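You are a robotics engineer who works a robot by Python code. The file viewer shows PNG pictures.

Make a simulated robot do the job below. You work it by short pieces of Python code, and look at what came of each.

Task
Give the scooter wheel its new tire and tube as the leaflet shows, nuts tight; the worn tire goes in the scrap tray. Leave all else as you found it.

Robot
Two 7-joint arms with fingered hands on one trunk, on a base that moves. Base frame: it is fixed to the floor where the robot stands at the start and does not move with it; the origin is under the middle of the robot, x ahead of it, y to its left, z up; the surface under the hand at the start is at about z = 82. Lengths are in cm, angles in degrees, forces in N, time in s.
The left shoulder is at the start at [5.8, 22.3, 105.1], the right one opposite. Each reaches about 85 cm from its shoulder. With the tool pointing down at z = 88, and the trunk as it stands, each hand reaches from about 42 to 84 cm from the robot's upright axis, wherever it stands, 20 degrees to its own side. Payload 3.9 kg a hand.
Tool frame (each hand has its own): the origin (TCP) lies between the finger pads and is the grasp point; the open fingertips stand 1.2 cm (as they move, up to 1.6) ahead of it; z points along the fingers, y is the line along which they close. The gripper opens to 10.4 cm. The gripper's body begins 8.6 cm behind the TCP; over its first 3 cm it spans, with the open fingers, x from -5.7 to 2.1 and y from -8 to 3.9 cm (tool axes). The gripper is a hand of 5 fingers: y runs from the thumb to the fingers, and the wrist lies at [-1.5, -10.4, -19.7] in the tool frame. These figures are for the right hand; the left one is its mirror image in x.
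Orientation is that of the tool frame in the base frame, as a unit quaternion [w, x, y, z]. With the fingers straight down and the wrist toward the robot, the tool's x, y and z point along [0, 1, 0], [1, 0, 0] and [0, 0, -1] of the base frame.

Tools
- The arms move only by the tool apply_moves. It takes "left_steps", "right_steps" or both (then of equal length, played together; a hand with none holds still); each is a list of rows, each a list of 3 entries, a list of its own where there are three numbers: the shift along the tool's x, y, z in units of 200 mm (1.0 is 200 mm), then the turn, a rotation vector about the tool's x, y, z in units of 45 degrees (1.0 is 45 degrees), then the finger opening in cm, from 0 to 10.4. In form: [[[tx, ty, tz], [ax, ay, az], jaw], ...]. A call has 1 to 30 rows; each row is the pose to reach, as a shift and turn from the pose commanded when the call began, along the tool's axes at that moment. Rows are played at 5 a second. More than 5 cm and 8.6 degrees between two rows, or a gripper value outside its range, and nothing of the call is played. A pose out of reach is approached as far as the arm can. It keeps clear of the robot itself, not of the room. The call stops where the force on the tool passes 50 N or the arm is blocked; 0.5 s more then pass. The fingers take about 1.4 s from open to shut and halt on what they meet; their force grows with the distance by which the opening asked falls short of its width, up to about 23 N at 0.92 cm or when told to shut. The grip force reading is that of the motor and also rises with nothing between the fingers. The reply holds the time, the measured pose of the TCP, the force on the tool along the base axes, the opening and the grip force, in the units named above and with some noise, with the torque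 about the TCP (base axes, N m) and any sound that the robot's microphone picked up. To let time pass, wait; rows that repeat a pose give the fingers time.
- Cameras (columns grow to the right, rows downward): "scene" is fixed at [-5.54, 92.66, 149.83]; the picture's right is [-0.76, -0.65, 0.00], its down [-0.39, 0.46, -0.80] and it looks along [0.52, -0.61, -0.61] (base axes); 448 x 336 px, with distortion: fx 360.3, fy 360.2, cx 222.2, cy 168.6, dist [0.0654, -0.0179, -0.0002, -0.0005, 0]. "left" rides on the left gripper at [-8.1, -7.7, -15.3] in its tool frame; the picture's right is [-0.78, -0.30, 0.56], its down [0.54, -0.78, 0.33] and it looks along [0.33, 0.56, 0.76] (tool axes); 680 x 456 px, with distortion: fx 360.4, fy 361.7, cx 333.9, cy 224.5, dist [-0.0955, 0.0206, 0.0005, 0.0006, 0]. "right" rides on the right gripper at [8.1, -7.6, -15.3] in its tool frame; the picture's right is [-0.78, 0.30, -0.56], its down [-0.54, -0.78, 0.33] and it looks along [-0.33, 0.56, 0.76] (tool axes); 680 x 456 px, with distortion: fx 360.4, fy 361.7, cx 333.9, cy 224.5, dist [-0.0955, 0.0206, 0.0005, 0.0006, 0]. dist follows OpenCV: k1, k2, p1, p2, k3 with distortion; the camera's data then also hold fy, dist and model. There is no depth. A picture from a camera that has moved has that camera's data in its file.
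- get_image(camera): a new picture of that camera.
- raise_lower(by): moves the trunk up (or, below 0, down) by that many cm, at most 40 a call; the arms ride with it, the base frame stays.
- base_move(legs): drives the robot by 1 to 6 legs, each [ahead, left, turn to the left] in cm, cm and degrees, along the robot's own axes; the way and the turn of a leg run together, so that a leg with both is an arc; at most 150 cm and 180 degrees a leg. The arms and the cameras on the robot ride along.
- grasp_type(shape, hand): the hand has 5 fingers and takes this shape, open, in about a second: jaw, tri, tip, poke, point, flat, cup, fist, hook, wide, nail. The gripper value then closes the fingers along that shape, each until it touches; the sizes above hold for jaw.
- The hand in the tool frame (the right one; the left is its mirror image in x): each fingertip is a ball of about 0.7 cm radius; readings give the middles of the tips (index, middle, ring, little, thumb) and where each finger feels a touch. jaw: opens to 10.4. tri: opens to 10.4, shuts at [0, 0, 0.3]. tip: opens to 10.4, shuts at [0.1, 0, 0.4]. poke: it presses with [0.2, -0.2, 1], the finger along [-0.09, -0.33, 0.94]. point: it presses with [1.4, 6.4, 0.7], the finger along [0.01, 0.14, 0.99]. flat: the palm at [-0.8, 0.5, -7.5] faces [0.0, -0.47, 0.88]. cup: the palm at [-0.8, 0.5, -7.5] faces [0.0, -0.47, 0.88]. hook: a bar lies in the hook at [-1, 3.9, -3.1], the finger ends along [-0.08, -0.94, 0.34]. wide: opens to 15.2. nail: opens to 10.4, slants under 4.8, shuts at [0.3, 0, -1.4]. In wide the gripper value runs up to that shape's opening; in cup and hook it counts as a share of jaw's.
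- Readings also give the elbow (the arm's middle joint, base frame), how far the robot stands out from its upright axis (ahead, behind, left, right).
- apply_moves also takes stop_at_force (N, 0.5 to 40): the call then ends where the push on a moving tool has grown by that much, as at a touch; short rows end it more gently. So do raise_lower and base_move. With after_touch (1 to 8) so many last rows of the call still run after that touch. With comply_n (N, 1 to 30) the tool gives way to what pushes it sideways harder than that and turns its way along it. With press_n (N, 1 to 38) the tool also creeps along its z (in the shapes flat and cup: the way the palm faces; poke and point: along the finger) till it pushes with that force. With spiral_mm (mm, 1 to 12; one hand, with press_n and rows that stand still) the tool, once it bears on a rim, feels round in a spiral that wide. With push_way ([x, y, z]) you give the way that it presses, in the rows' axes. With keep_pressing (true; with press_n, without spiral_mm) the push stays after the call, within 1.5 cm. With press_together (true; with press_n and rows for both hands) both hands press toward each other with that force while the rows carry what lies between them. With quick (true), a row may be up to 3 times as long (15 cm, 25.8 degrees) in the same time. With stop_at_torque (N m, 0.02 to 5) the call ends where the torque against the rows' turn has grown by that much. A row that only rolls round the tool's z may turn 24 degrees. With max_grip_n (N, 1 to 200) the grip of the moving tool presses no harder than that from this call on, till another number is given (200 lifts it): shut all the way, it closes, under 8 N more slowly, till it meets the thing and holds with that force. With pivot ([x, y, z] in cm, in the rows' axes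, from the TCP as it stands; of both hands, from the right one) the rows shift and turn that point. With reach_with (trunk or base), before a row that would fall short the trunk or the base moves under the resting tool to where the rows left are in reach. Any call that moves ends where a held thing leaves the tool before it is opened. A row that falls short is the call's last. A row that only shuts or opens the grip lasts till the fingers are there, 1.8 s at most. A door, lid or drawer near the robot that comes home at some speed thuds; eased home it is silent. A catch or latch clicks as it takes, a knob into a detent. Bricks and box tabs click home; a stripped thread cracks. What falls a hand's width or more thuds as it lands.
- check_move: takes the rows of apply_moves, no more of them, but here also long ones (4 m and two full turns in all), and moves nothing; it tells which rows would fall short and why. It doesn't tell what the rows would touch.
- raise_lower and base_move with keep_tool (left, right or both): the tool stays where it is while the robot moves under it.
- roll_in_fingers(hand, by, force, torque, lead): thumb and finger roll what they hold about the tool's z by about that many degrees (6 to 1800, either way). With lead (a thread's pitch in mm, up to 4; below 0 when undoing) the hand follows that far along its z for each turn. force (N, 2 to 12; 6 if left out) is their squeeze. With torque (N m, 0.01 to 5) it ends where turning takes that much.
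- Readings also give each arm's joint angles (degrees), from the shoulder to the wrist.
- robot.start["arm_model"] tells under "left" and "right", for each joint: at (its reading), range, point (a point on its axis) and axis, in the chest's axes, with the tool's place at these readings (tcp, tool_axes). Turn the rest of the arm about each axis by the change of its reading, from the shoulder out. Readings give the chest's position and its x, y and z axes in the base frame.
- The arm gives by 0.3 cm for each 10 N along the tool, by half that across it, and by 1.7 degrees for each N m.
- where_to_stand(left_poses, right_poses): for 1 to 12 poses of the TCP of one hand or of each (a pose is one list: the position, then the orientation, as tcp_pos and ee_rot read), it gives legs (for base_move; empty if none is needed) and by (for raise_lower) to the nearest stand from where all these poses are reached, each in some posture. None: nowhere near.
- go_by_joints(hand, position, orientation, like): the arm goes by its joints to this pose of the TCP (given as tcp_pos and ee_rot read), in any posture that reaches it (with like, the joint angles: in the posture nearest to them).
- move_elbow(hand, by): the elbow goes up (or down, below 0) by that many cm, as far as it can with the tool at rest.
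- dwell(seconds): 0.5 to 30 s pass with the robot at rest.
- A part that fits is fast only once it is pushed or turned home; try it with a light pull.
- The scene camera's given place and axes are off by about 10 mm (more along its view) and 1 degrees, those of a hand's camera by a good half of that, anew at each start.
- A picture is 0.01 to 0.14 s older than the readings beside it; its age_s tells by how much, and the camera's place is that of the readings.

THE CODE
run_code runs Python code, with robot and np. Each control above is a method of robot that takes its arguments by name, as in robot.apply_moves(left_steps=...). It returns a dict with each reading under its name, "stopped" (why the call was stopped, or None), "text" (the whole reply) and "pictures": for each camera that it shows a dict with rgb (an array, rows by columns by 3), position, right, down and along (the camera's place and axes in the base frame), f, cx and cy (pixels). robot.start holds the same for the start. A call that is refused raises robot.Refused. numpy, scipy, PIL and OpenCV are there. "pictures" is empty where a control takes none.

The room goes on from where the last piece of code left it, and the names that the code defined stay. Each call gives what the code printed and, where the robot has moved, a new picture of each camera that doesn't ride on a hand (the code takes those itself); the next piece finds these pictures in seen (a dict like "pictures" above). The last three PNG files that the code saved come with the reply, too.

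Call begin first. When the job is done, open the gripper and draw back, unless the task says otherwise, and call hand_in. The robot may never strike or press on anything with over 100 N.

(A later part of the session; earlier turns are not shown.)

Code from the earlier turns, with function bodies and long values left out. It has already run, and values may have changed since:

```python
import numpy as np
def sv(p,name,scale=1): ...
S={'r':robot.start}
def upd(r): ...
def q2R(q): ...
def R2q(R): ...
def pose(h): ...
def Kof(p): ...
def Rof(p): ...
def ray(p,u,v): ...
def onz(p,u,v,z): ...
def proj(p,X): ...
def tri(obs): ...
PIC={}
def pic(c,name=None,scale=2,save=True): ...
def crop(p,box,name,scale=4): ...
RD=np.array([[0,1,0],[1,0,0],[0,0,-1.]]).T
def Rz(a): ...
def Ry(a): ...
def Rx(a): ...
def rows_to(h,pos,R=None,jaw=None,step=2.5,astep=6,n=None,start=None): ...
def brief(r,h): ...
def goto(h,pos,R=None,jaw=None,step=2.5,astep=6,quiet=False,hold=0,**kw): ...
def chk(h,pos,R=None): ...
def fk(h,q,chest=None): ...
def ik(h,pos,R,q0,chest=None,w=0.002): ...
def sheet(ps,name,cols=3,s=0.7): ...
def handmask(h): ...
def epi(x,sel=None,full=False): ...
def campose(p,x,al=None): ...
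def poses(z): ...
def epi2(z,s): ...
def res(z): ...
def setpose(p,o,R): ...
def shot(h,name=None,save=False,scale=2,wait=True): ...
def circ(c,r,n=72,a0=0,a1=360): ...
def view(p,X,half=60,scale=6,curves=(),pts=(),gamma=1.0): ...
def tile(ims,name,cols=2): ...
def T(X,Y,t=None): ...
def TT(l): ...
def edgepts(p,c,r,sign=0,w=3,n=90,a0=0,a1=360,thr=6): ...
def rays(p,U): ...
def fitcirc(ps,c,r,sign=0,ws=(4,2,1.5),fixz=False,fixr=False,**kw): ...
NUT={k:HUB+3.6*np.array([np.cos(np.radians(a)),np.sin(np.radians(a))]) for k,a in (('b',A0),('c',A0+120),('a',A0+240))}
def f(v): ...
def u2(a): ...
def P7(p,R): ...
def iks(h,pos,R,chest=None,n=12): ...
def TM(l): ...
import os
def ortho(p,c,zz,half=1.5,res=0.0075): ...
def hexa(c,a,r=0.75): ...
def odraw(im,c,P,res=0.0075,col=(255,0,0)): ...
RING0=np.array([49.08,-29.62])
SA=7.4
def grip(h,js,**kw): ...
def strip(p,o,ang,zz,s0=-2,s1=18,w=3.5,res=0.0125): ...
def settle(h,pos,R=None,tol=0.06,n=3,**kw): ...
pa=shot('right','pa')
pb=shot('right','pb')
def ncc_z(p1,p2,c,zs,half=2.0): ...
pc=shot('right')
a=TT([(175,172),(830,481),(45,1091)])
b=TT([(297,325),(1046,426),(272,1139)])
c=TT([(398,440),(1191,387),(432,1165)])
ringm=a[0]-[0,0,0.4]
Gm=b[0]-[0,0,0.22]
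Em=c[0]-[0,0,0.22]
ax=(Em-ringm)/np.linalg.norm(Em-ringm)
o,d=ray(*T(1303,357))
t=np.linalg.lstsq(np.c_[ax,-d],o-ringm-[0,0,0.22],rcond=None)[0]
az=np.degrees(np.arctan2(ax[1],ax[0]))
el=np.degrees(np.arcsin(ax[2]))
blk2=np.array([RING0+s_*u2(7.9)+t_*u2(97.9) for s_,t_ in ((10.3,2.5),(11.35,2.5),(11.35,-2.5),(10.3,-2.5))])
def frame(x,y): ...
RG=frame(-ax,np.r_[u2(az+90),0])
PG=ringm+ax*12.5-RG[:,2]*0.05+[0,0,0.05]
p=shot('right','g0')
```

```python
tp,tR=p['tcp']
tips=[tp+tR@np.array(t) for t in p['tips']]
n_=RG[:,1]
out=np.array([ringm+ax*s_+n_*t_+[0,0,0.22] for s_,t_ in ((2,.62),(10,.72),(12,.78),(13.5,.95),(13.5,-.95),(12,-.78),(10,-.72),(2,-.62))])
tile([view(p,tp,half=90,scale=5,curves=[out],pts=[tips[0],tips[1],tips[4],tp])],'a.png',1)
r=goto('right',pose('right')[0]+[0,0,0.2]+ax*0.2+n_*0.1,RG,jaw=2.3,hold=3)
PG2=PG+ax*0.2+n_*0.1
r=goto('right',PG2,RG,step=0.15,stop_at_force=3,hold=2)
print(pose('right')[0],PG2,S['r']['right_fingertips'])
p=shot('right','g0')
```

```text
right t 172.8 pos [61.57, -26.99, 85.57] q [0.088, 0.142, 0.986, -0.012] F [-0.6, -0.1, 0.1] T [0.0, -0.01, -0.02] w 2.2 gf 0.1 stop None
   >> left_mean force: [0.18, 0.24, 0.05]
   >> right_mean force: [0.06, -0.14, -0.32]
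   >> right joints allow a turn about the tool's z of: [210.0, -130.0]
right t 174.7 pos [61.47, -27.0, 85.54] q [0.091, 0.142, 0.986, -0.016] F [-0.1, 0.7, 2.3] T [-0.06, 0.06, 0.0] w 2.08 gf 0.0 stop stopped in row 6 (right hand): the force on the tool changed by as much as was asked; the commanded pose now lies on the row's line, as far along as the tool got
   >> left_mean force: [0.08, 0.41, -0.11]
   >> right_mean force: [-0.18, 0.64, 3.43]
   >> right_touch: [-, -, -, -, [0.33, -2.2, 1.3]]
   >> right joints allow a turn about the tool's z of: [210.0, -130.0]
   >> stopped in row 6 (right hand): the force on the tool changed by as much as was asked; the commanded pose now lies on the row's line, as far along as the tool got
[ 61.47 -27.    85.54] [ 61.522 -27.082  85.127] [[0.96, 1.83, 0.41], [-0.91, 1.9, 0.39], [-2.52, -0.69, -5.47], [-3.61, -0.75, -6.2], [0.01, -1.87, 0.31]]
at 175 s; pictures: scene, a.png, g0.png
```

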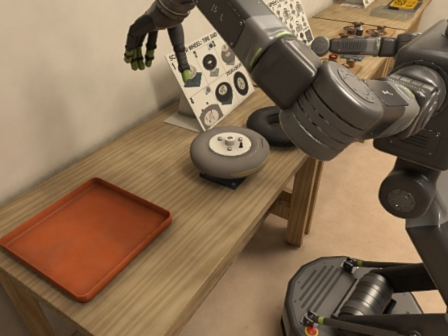

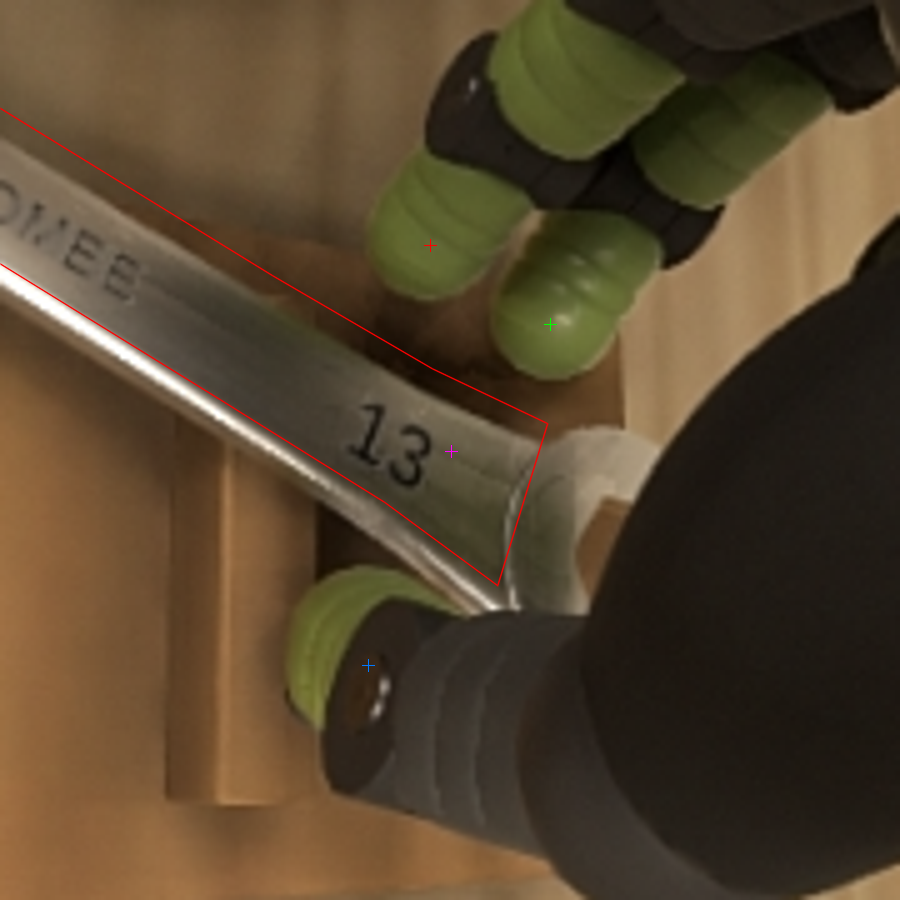

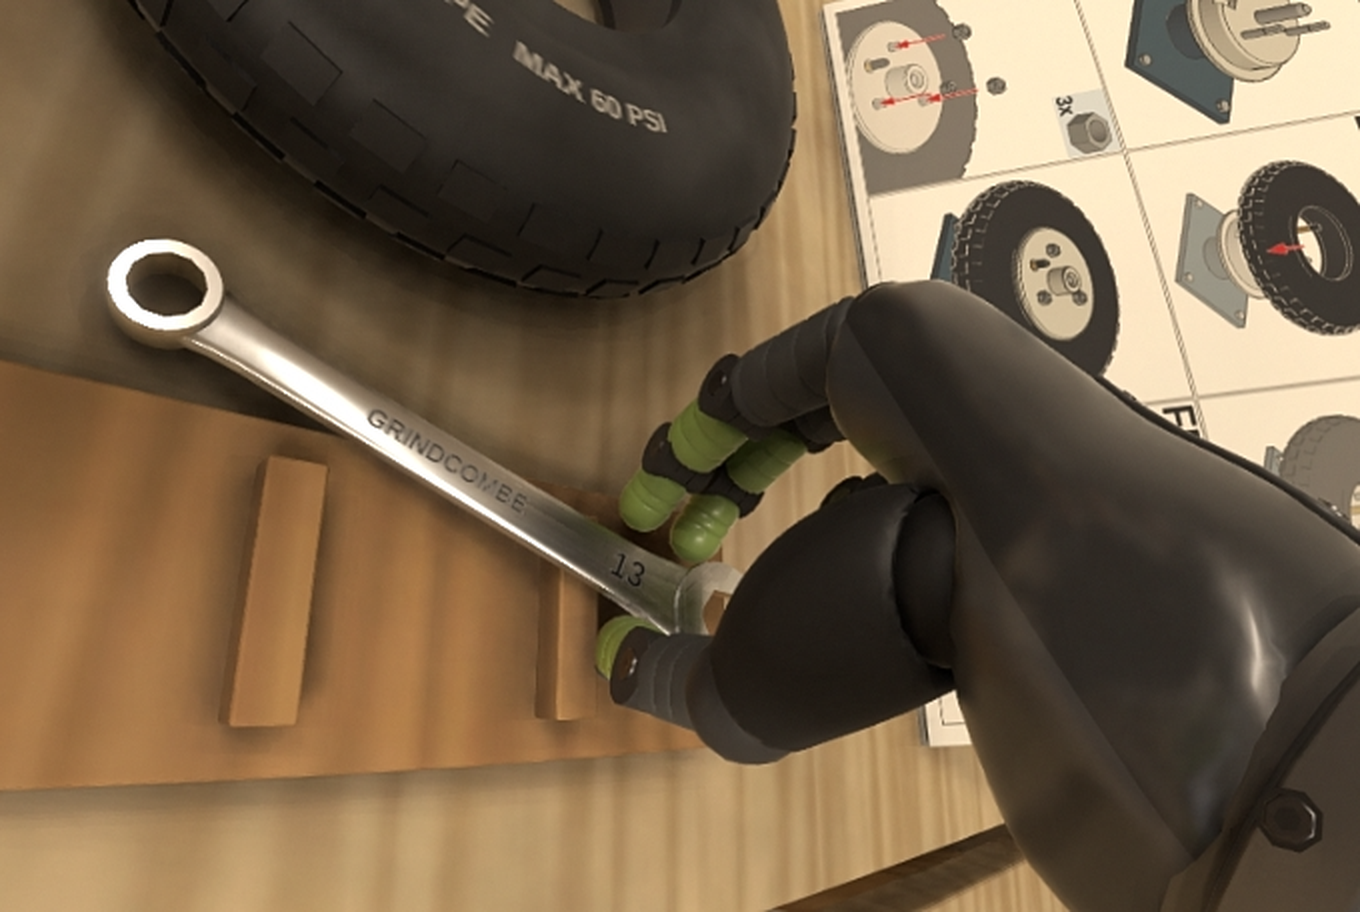

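```python
g0=PIC['g0']
tl=S['tile']
tile([view(q,[56.5,-25,84.2],half=125,scale=3) for q in (pa,pb,pc)],'x.png',2); os.remove('x.png')
a=tri([T(175,172),T(830,481),T(45,1091),(g0,165/2-.25,285/2-.25)]); b=tri([T(1303,357),(g0,627/2-.25,570/2-.25)]); c=tri([T(398,440),T(1191,387),T(432,1165),(g0,519/2-.25,503/2-.25)])
print(a,b,c)
ringm=a[0]-[0,0,0.4]; m13=b[0]-[0,0,0.22]; ax=(m13-ringm)/np.linalg.norm(m13-ringm); az=np.degrees(np.arctan2(ax[1],ax[0])); print(ax,az)
RG=frame(-ax,np.r_[u2(az+90),0]); PG=ringm+ax*8.3-RG[:,2]*0.22
print(PG)
r=goto('right',pose('right')[0]+[0,0,2.5],RG,jaw=2.7,hold=1,step=1)
r=goto('right',PG-RG[:,2]*2.5,RG,hold=2); settle('right',PG-RG[:,2]*1.5,RG)
r=goto('right',PG,RG,step=0.3,stop_at_force=3,hold=2)
print(pose('right')[0],S['r']['right_fingertips'])
p=shot('right','g0')
```

```text
(array([ 49.516, -23.65 ,  83.084]), [0.02, 0.05, 0.03, 0.04]) (array([ 60.505, -27.036,  85.476]), [0.02, 0.02]) (array([ 57.696, -26.063,  84.597]), [0.05, 0.07, 0.07, 0.05])
[ 0.933 -0.287  0.218] -17.12733997456932
[ 57.211 -26.021  84.711]
right t 176.3 pos [61.4, -27.06, 87.95] q [0.108, 0.146, 0.983, -0.016] F [-0.2, 0.5, 0.0] T [0.0, 0.01, -0.01] w 2.61 gf 0.2 stop None
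   >> right joints allow a turn about the tool's z of: [150.0, -130.0]
right t 177.3 pos [56.67, -25.84, 87.14] q [0.109, 0.15, 0.983, -0.017] F [0.1, 0.4, 0.6] T [-0.02, 0.01, 0.0] w 2.61 gf 0.1 stop None
   >> left_mean force: [-0.02, -0.06, -0.05]
   >> right_mean force: [-0.28, 0.37, 0.44]
   >> right joints allow a turn about the tool's z of: [140.0, -150.0]
right t 180.8 pos [57.15, -26.13, 84.74] q [0.112, 0.15, 0.982, -0.018] F [-0.6, -0.1, 0.5] T [0.05, 0.01, 0.01] w 2.61 gf 0.0 stop None
   >> left_mean force: [-0.03, -0.23, -0.09]
   >> right_mean force: [0.16, -0.06, -0.05]
   >> right joints allow a turn about the tool's z of: [190.0, -150.0]
[ 57.15 -26.13  84.74] [[0.95, 2.0, 0.33], [-0.92, 2.01, 0.4], [-2.52, -0.69, -5.47], [-3.61, -0.75, -6.2], [0.06, -2.12, 0.26]]
at 181 s; pictures: scene, g0.png
```

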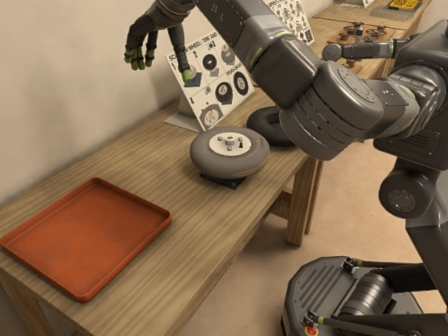

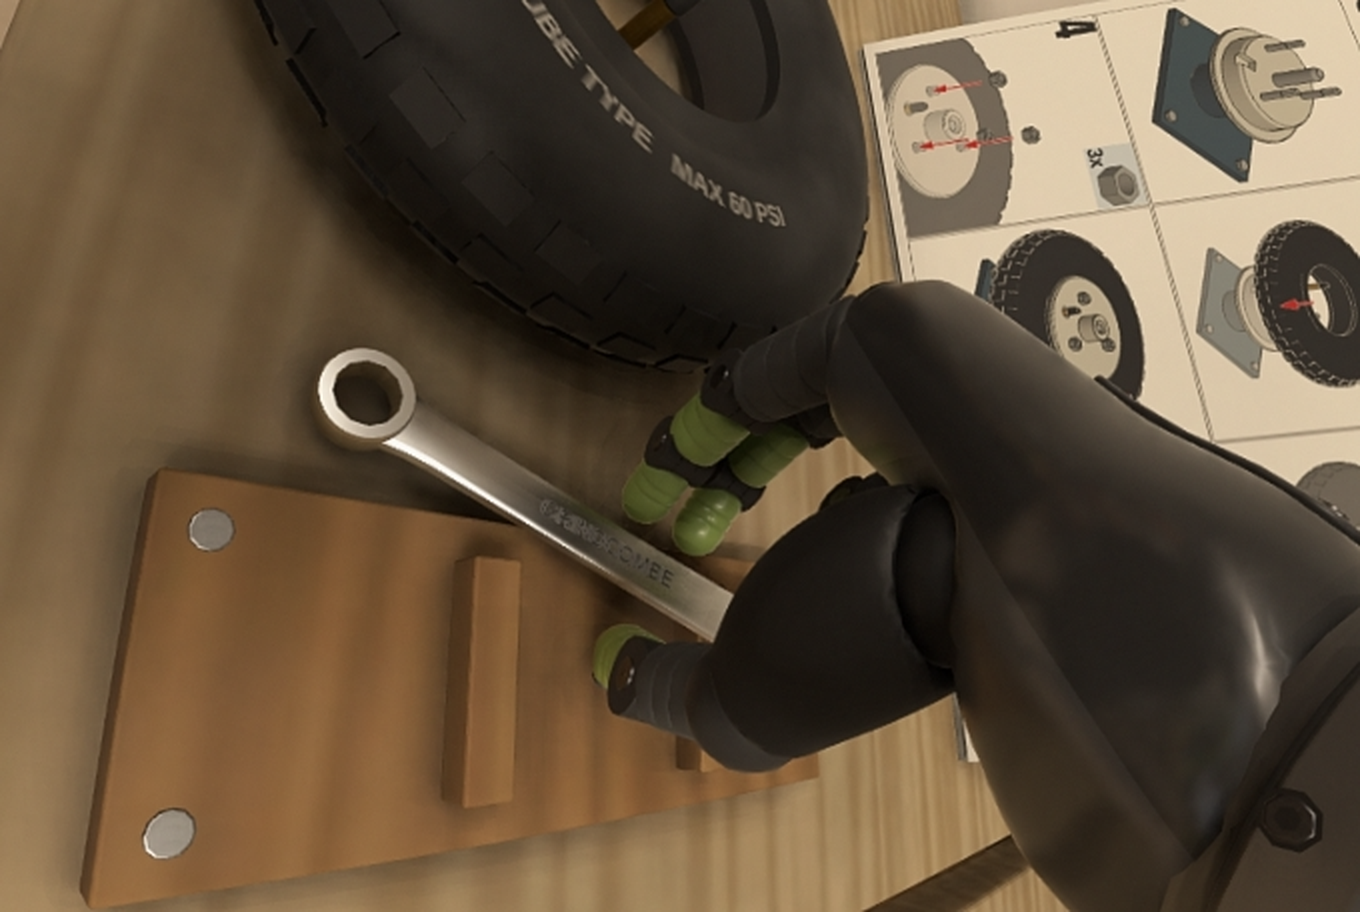

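```python
Em=np.array([57.70,-26.06,84.57-0.22]); ringm=np.array([49.56,-23.66,82.75]); ax=(Em-ringm)/np.linalg.norm(Em-ringm); az=np.degrees(np.arctan2(ax[1],ax[0]))
RG=frame(-ax,np.r_[u2(az+90),0]); PG=ringm+ax*8.3-RG[:,2]*0.17; print(PG)
r=goto('right',PG,RG,step=0.1,stop_at_force=3,hold=2)
r=grip('right',[0,0,0,0],max_grip_n=5)
p=shot('right','g1')
```

```text
[ 57.353 -25.958  84.455]
right t 182.8 pos [57.33, -25.95, 84.41] q [0.09, 0.141, 0.986, -0.013] F [0.4, 0.1, 0.6] T [-0.02, 0.01, 0.02] w 2.61 gf 0.0 stop None
   >> left_mean force: [0.02, 0.28, 0.39]
   >> right_mean force: [-0.32, 0.04, 1.01]
   >> right_touch: [-, -, -, -, [0.33, -2.57, 1.17]]
   >> right joints allow a turn about the tool's z of: [190.0, -140.0]
right t 184.6 pos [57.3, -25.96, 84.42] q [0.09, 0.141, 0.986, -0.013] F [0.7, 0.3, 2.3] T [-0.06, 0.0, -0.02] w 0.74 gf 4.6 stop None
   >> left_mean force: [-0.21, 0.02, -0.13]
   >> right_mean force: [-0.12, -0.2, 1.52]
   >> right_touch: [[0.91, 0.54, 0.51], [-0.77, 0.4, 0.38], -, -, [-0.05, -1.11, 0.46]]
   >> right joints allow a turn about the tool's z of: [190.0, -140.0]
   tips [[0.89, 0.94, 0.57], [-0.75, 1.04, 0.37], [-2.5, -0.67, -6.11], [-3.63, -0.75, -6.77], [-0.07, -1.53, 0.3]]
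at 185 s; pictures: scene, g1.png
```

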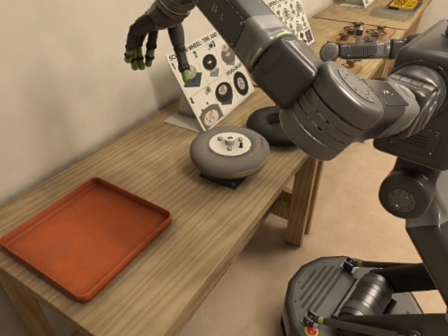

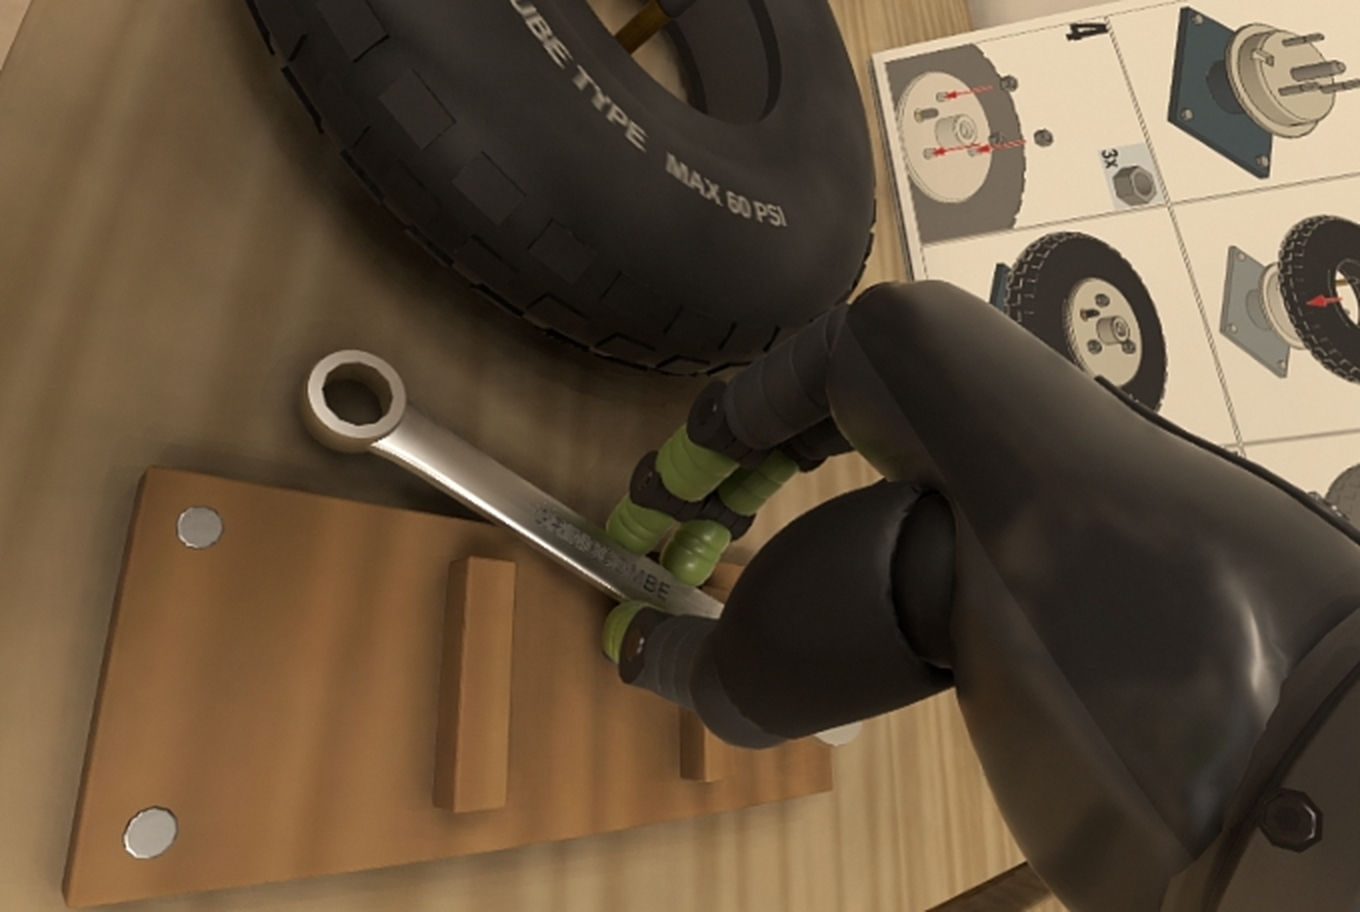

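```python
r=grip('right',[0,0,0],max_grip_n=8)
r=goto('right',pose('right')[0]+[0,0,2.5],None,step=0.5,hold=1); print(r['right_fingertips'])
p1=shot('right','g1')
```

```text
right t 185.9 pos [57.29, -25.94, 84.42] q [0.09, 0.141, 0.986, -0.013] F [-1.0, 0.4, 1.5] T [-0.05, -0.01, -0.03] w 0.63 gf 7.9 stop None
   >> left_mean force: [-0.16, -0.01, -0.12]
   >> right_mean force: [-0.6, -0.26, 1.46]
   >> right_touch: [[0.86, 0.47, 0.35], [-0.88, 0.52, 0.36], -, -, [-0.06, -0.98, 0.39]]
   >> right joints allow a turn about the tool's z of: [190.0, -140.0]
   tips [[0.99, 0.89, 0.4], [-0.75, 1.04, 0.37], [-2.52, -0.44, -6.44], [-3.77, -0.53, -7.01], [-0.15, -1.34, 0.26]]
right t 187.6 pos [57.3, -26.01, 87.03] q [0.09, 0.141, 0.986, -0.012] F [0.1, -0.2, -0.7] T [0.03, 0.01, 0.01] w 0.58 gf 7.8 stop None
   >> right_touch: [[0.96, 0.38, 0.3], [-0.92, 0.52, 0.41], -, -, [-0.08, -0.94, 0.34]]
   >> right joints allow a turn about the tool's z of: [140.0, -140.0]
[[0.99, 0.89, 0.4], [-0.75, 1.04, 0.37], [-2.52, -0.44, -6.44], [-3.77, -0.53, -7.01], [-0.15, -1.34, 0.26]]
at 188 s; pictures: scene, g1.png
```

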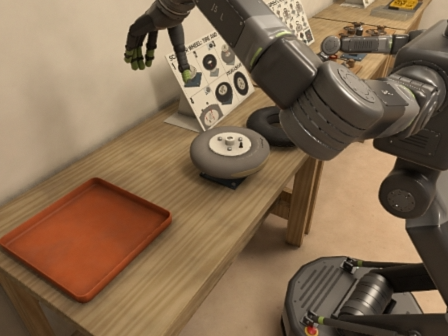

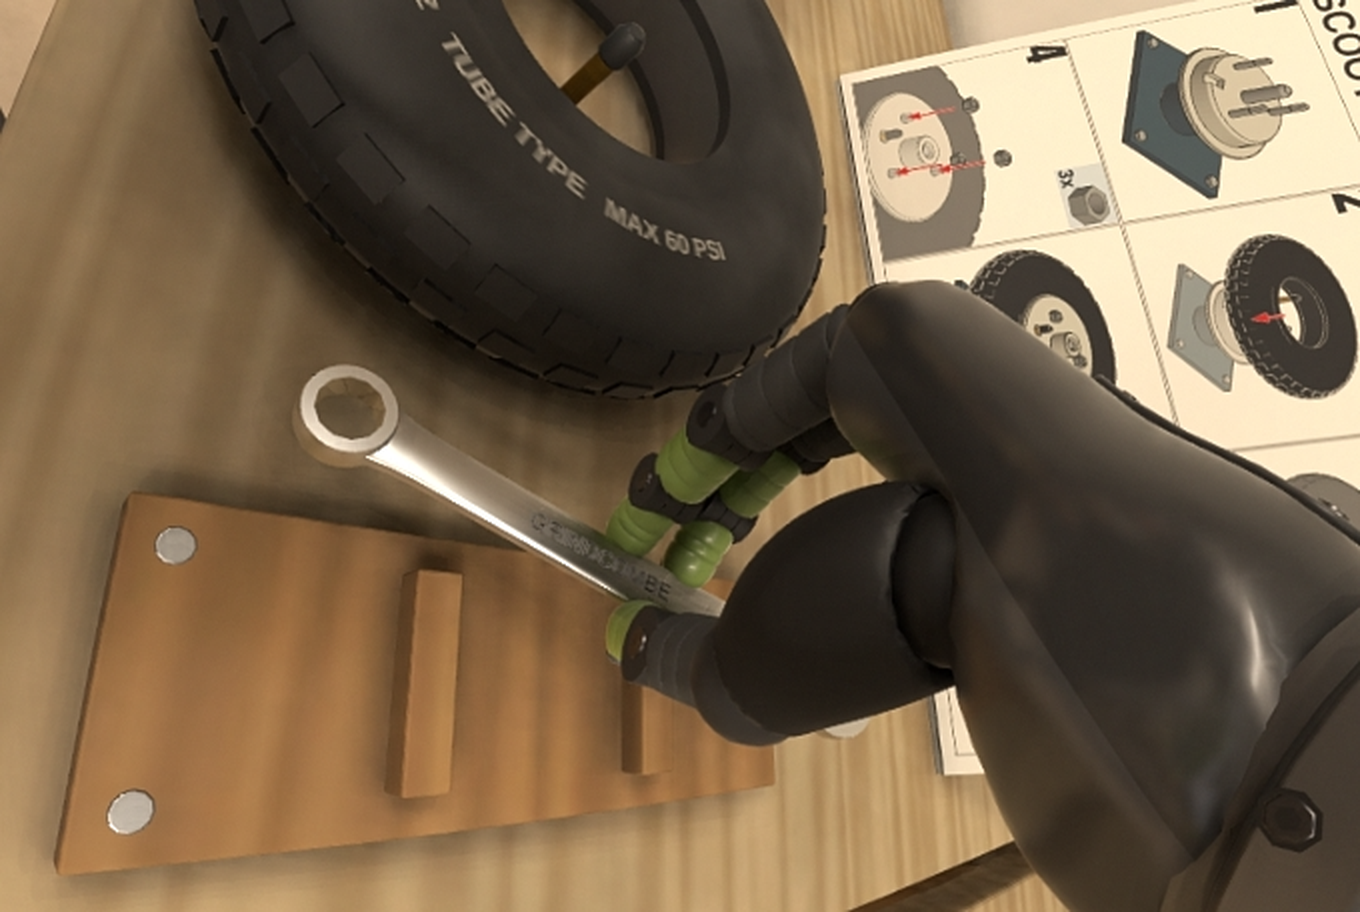

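```python
RS=Rz(SA+90)@RD
GS=np.r_[RING0+8.3*u2(SA),84.62]
r=goto('right',GS+[0,0.2,2.5],RS,step=1,astep=4,hold=1)
r=goto('right',GS+[0,0.2,0.6],RS,step=0.5,hold=1,stop_at_force=3)
ps=[shot('right')]
for f in (11,15):
    r=grip('right',[0,0,0],max_grip_n=f); ps.append(shot('right'))
sheet(ps,'a.png',2,1.0)
```

```text
right t 190.1 pos [57.38, -28.3, 86.93] q [0.0, -0.062, 0.998, -0.001] F [-0.2, 1.1, -0.2] T [-0.03, 0.01, 0.0] w 0.59 gf 7.7 stop None
   >> right_touch: [[0.98, 0.45, 0.44], [-0.85, 0.42, 0.44], -, -, [-0.16, -0.87, 0.32]]
   >> right joints allow a turn about the tool's z of: [230.0, -100.0]
right t 191.3 pos [57.23, -28.35, 85.32] q [0.0, -0.067, 0.998, -0.003] F [0.0, 0.3, -0.3] T [0.05, -0.02, 0.0] w 0.63 gf 8.1 stop None
   >> right_touch: [[0.9, 0.39, 0.48], [-0.8, 0.51, 0.4], -, -, [0.05, -0.95, 0.38]]
   >> right joints allow a turn about the tool's z of: [230.0, -100.0]
right t 192.5 pos [57.22, -28.38, 85.32] q [0.0, -0.066, 0.998, -0.003] F [0.2, 0.3, -0.9] T [0.02, 0.02, 0.03] w 0.71 gf 10.4 stop None
   >> left_mean force: [0.06, -0.29, -0.14]
   >> right_mean force: [-0.09, 0.01, -0.9]
   >> right_touch: [[0.86, 0.43, 0.38], [-0.93, 0.41, 0.38], -, -, [-0.14, -0.88, 0.3]]
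   >> right joints allow a turn about the tool's z of: [230.0, -100.0]
   tips [[1.04, 0.96, 0.41], [-0.91, 0.95, 0.39], [-2.52, -0.44, -6.44], [-3.77, -0.53, -7.01], [-0.08, -1.4, 0.31]]
right t 193.7 pos [57.23, -28.37, 85.32] q [0.0, -0.067, 0.998, -0.003] F [0.5, -0.2, -1.1] T [0.01, -0.01, -0.04] w 0.5 gf 15.2 stop None
   >> left_mean force: [0.12, 0.15, 0.1]
   >> right_mean force: [0.18, -0.15, -0.65]
   >> right_touch: [[0.87, 0.38, 0.43], [-0.75, 0.55, 0.43], -, -, [-0.05, -0.93, 0.28]]
   >> right joints allow a turn about the tool's z of: [230.0, -100.0]
   tips [[0.97, 0.9, 0.5], [-0.81, 1.04, 0.35], [-2.52, -0.44, -6.44], [-3.77, -0.53, -7.01], [-0.08, -1.4, 0.31]]
at 194 s; pictures: scene, a.png
```

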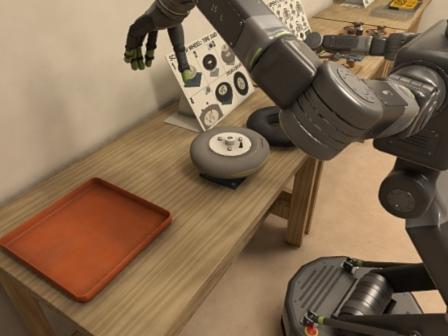

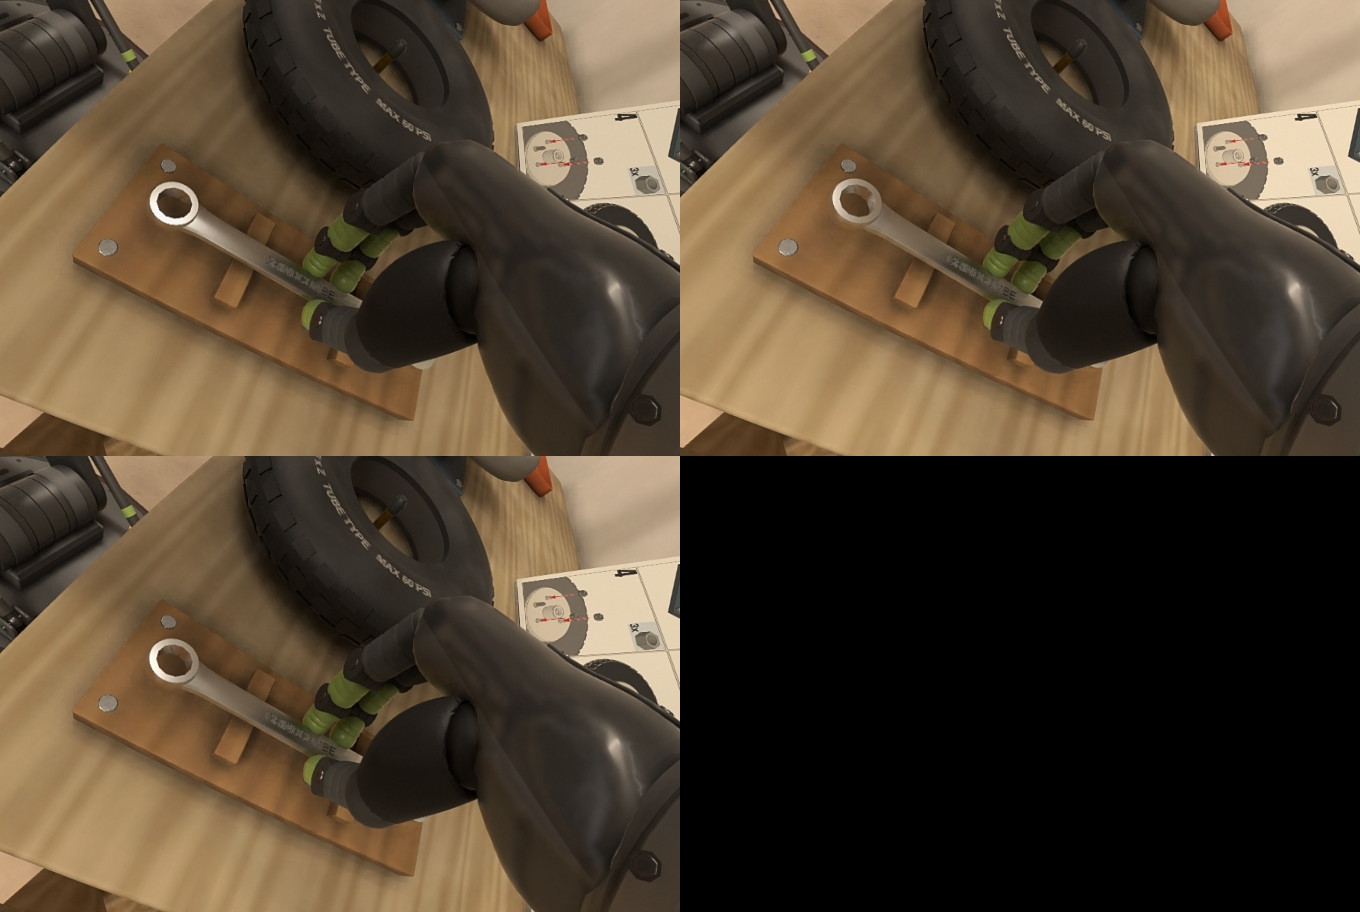

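```python
for f in (19,30):
    r=grip('right',[0,0,0,0],max_grip_n=f); ps.append(shot('right'))
r=upd(robot.dwell(seconds=3)); brief(r,'right'); ps.append(shot('right'))
tile([view(q,(175,203),half=40,scale=6) for q in ps],'a.png',3)
```

```text
right t 195.1 pos [57.23, -28.37, 85.32] q [0.0, -0.067, 0.998, -0.003] F [0.5, -0.2, -1.3] T [-0.03, 0.01, 0.03] w 0.54 gf 19.0 stop None
   >> left_mean force: [-0.18, 0.06, -0.03]
   >> right_mean force: [0.05, 0.01, -0.79]
   >> right_touch: [[1.05, 0.38, 0.39], [-1.09, 0.46, 0.46], -, -, [-0.08, -0.85, 0.32]]
   >> right joints allow a turn about the tool's z of: [230.0, -100.0]
   tips [[0.94, 0.9, 0.41], [-0.99, 1.07, 0.41], [-2.52, -0.44, -6.44], [-3.77, -0.53, -7.01], [-0.08, -1.4, 0.31]]
right t 196.9 pos [57.22, -28.37, 85.32] q [0.0, -0.066, 0.998, -0.003] F [0.0, -0.2, -1.7] T [0.0, 0.02, -0.02] w 0.48 gf 22.9 stop None
   >> left_mean force: [0.15, -0.02, -0.08]
   >> right_mean force: [0.1, 0.07, -0.83]
   >> right_touch: [[0.67, 0.51, 0.52], [-1.1, 0.29, 0.32], -, -, [-0.03, -0.94, 0.26]]
   >> right joints allow a turn about the tool's z of: [230.0, -100.0]
   tips [[0.63, 0.91, 0.56], [-1.2, 0.78, 0.29], [-2.52, -0.44, -6.44], [-3.77, -0.53, -7.01], [0.0, -1.42, 0.25]]
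right t 200.4 pos [57.23, -28.37, 85.32] q [0.0, -0.066, 0.998, -0.003] F [1.0, -0.5, -0.1] T [-0.02, -0.02, 0.01] w 0.43 gf 23.2 stop None
   >> left_mean force: [0.08, 0.19, 0.03]
   >> right_mean force: [0.01, 0.21, -0.83]
   >> right_touch: [[1.01, 0.49, 0.46], [-1.24, 0.34, 0.29], -, -, [0.03, -0.93, 0.29]]
at 201 s; pictures: scene, a.png
```

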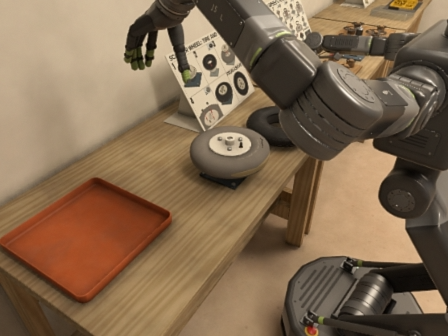

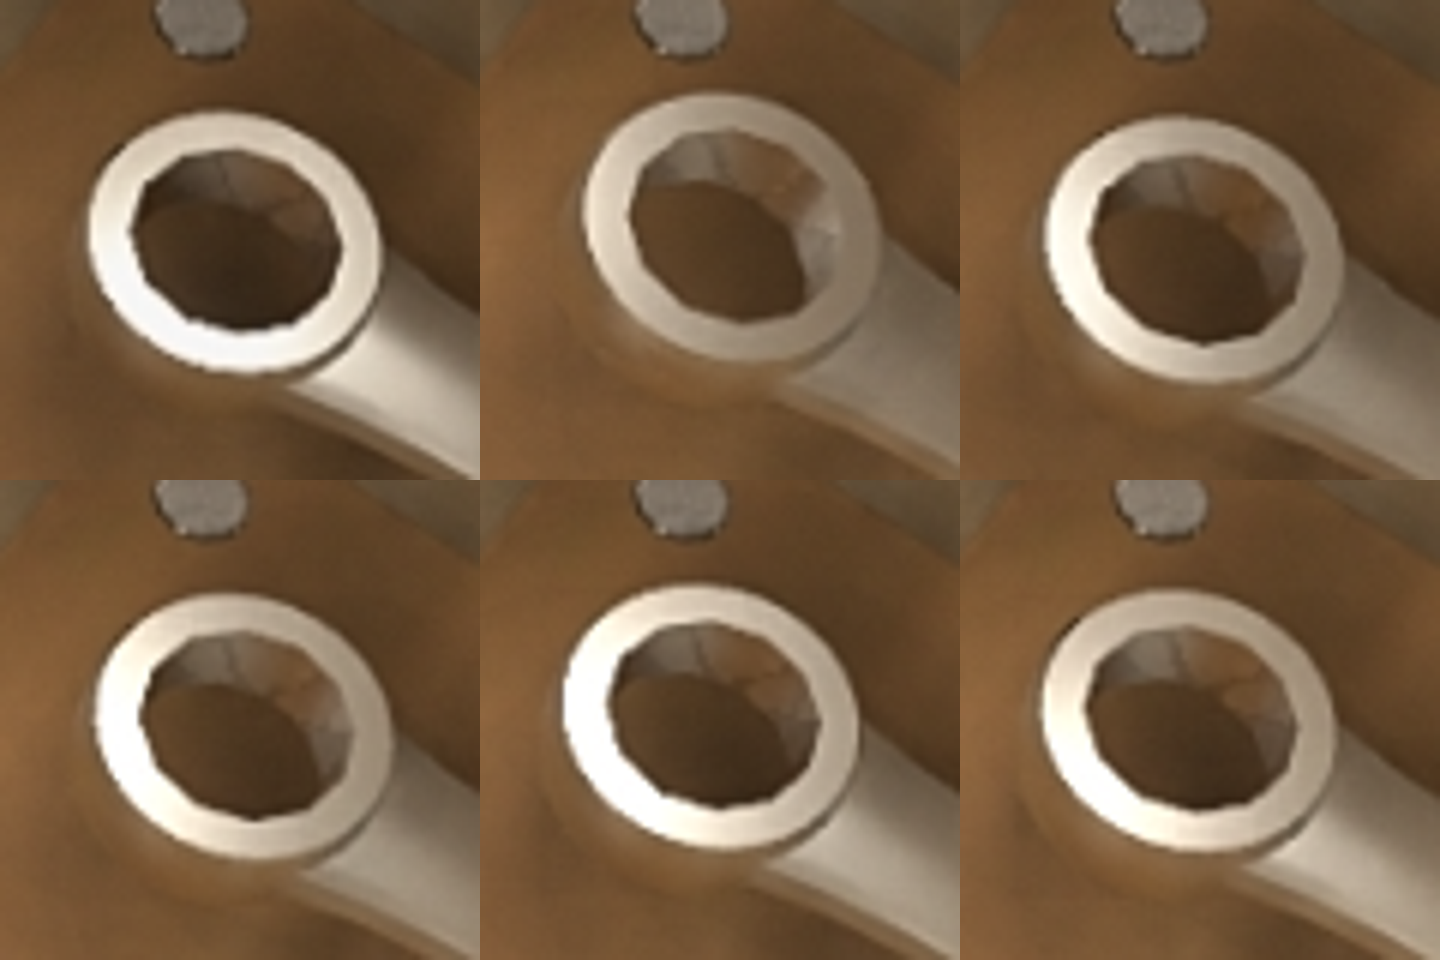

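```python
r=goto('right',[57,-26,102],RS,step=1.5,hold=1)
r=upd(robot.base_move(legs=[[0,30,0]])); print(r['robot x, y, heading'],r['stopped']); brief(r,'right'); brief(r,'left')
r=goto('left',[47,36,108],Rz(-25)@RD,hold=1); print(r['left_joint angles'])
r=goto('right',np.r_[NUT['b']+8.3*u2(8)+[0,-2],97.5],Rz(98)@RD,step=1.5,hold=1); print(r['right_joint angles'])
pl=shot('left','pl'); pr=shot('right','pr')
```

```text
right t 202.0 pos [57.14, -28.05, 86.87] q [0.0, -0.067, 0.998, -0.003] F [-0.1, 0.7, -0.3] T [0.03, 0.02, 0.01] w 0.01 gf 20.0 stop stopped in row 3 (right hand): the held thing left the tool; the commanded pose is now the measured one
   >> right joints allow a turn about the tool's z of: [230.0, -100.0]
   >> stopped in row 3 (right hand): the held thing left the tool; the commanded pose is now the measured one
[7.78, 30.18, 0.1] None
right t 211.0 pos [57.24, 1.9, 88.25] q [0.008, -0.064, 0.998, 0.0] F [-4.9, -4.1, 23.2] T [0.03, -0.09, -0.04] w 0.01 gf 15.2 stop None
   >> right_touch: [-, -, -, -, [-0.18, 0.16, 0.24]]
left t 211.0 pos [47.71, 78.35, 124.19] q [0.003, 0.705, 0.709, 0.0] F [-0.3, 0.0, 0.8] T [0.01, 0.01, -0.01] w 10.38 gf 0.0 stop None
   >> right_touch: [-, -, -, -, [-0.18, 0.16, 0.24]]
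left t 216.7 pos [47.28, 35.92, 107.76] q [-0.001, 0.844, 0.537, -0.002] F [0.4, 0.0, 0.4] T [0.02, 0.0, 0.0] w 10.38 gf 0.1 stop None
   >> left joints allow a turn about the tool's z of: [90.0, -10.0]
[-44.4, 146.4, 59.6, 127.1, 80.1, -50.5, 73.5]
right t 221.7 pos [64.11, 21.83, 97.35] q [0.0, -0.07, 0.998, 0.001] F [0.0, -0.4, -0.5] T [0.01, 0.01, -0.01] w 0.01 gf 22.5 stop None
   >> right joints allow a turn about the tool's z of: [210.0, -30.0]
[78.1, 21.2, -65.0, 57.5, 102.1, -83.9, -65.3]
at 225 s; pictures: scene, pl.png, pr.png
```

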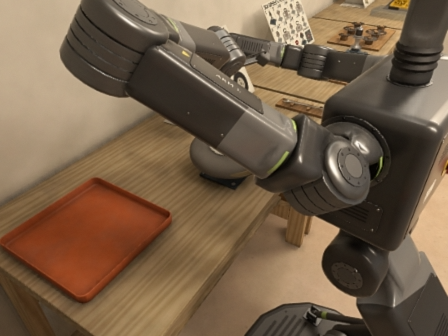

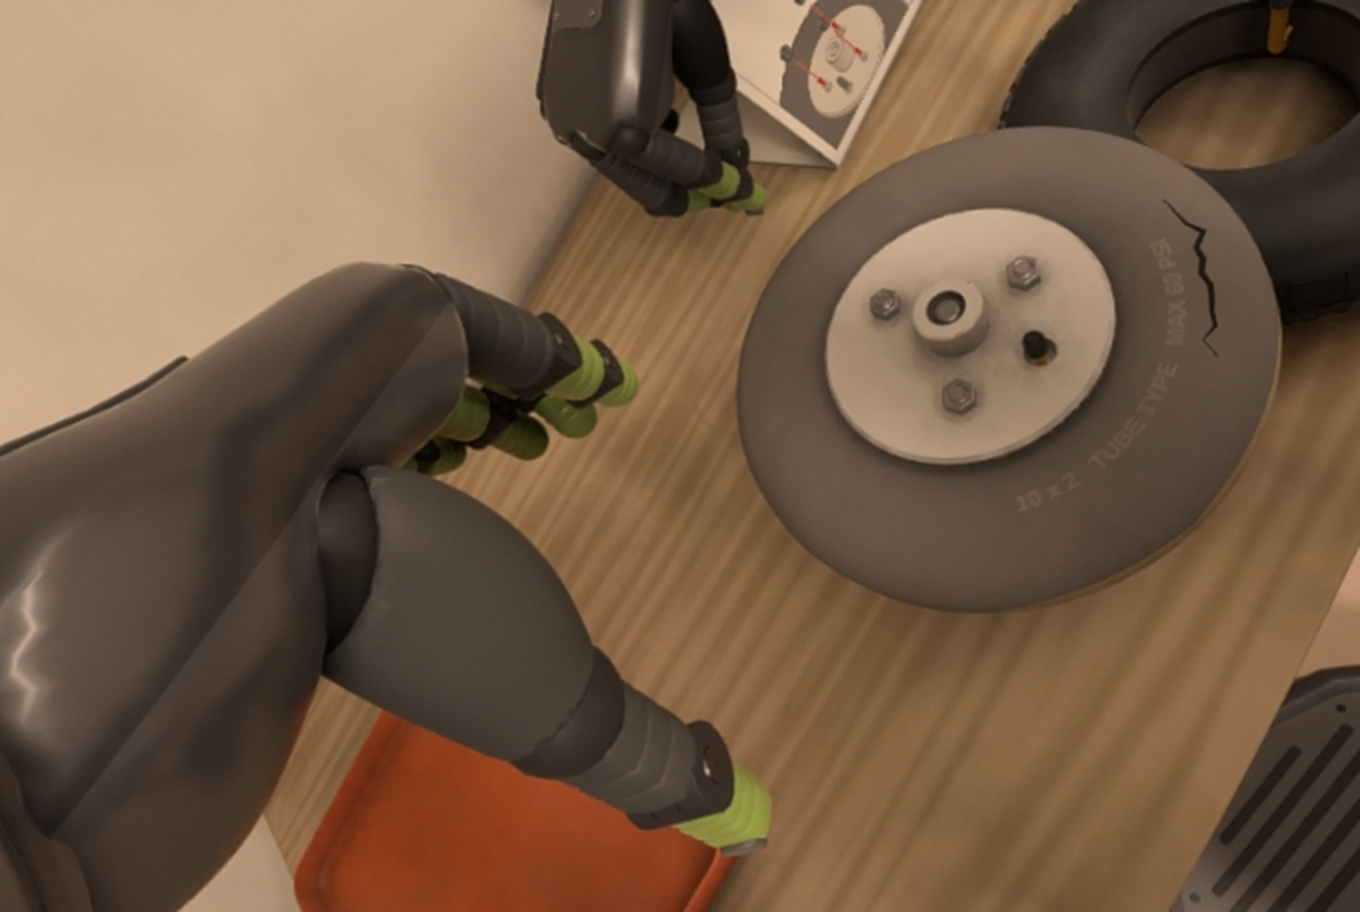

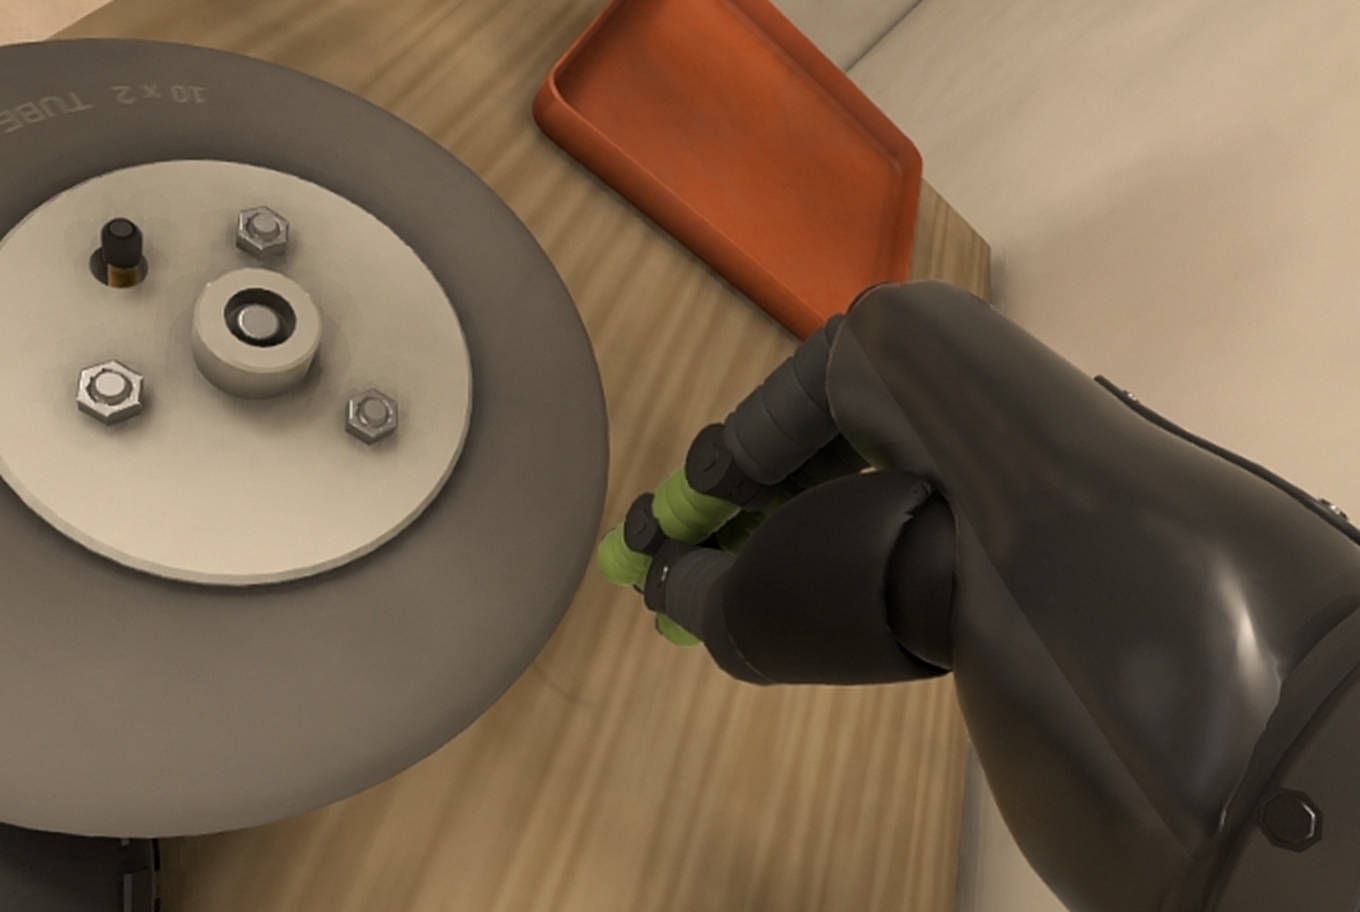

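```python
class Stop(Exception): pass
_goto=goto
def go(h,pos,R=None,ok=False,**kw):
    r=_goto(h,pos,R,**kw)
    if r['stopped'] and not ok: raise Stop(r['stopped'])
    return r
r=go('right',[60,15,106],Rz(80)@RD,quiet=True)
r=go('right',[52,-8,108],Rz(10)@RD,jaw=6)
p=shot('right','s1')
r=go('right',[52,-24,106],Rz(10)@RD)
p=shot('right','s2')
```

```text
right t 233.0 pos [51.96, -7.87, 108.19] q [0.0, 0.643, 0.766, 0.003] F [0.9, -0.9, 0.0] T [-0.03, -0.02, 0.02] w 5.98 gf 0.0 stop None
   >> right joints allow a turn about the tool's z of: [160.0, -180.0]
right t 235.5 pos [52.0, -24.0, 105.89] q [0.002, 0.643, 0.766, -0.001] F [1.0, 0.5, 0.2] T [0.0, 0.01, -0.01] w 5.98 gf 0.1 stop None
   >> right joints allow a turn about the tool's z of: [180.0, -80.0]
at 236 s; pictures: scene, s1.png, s2.png
```

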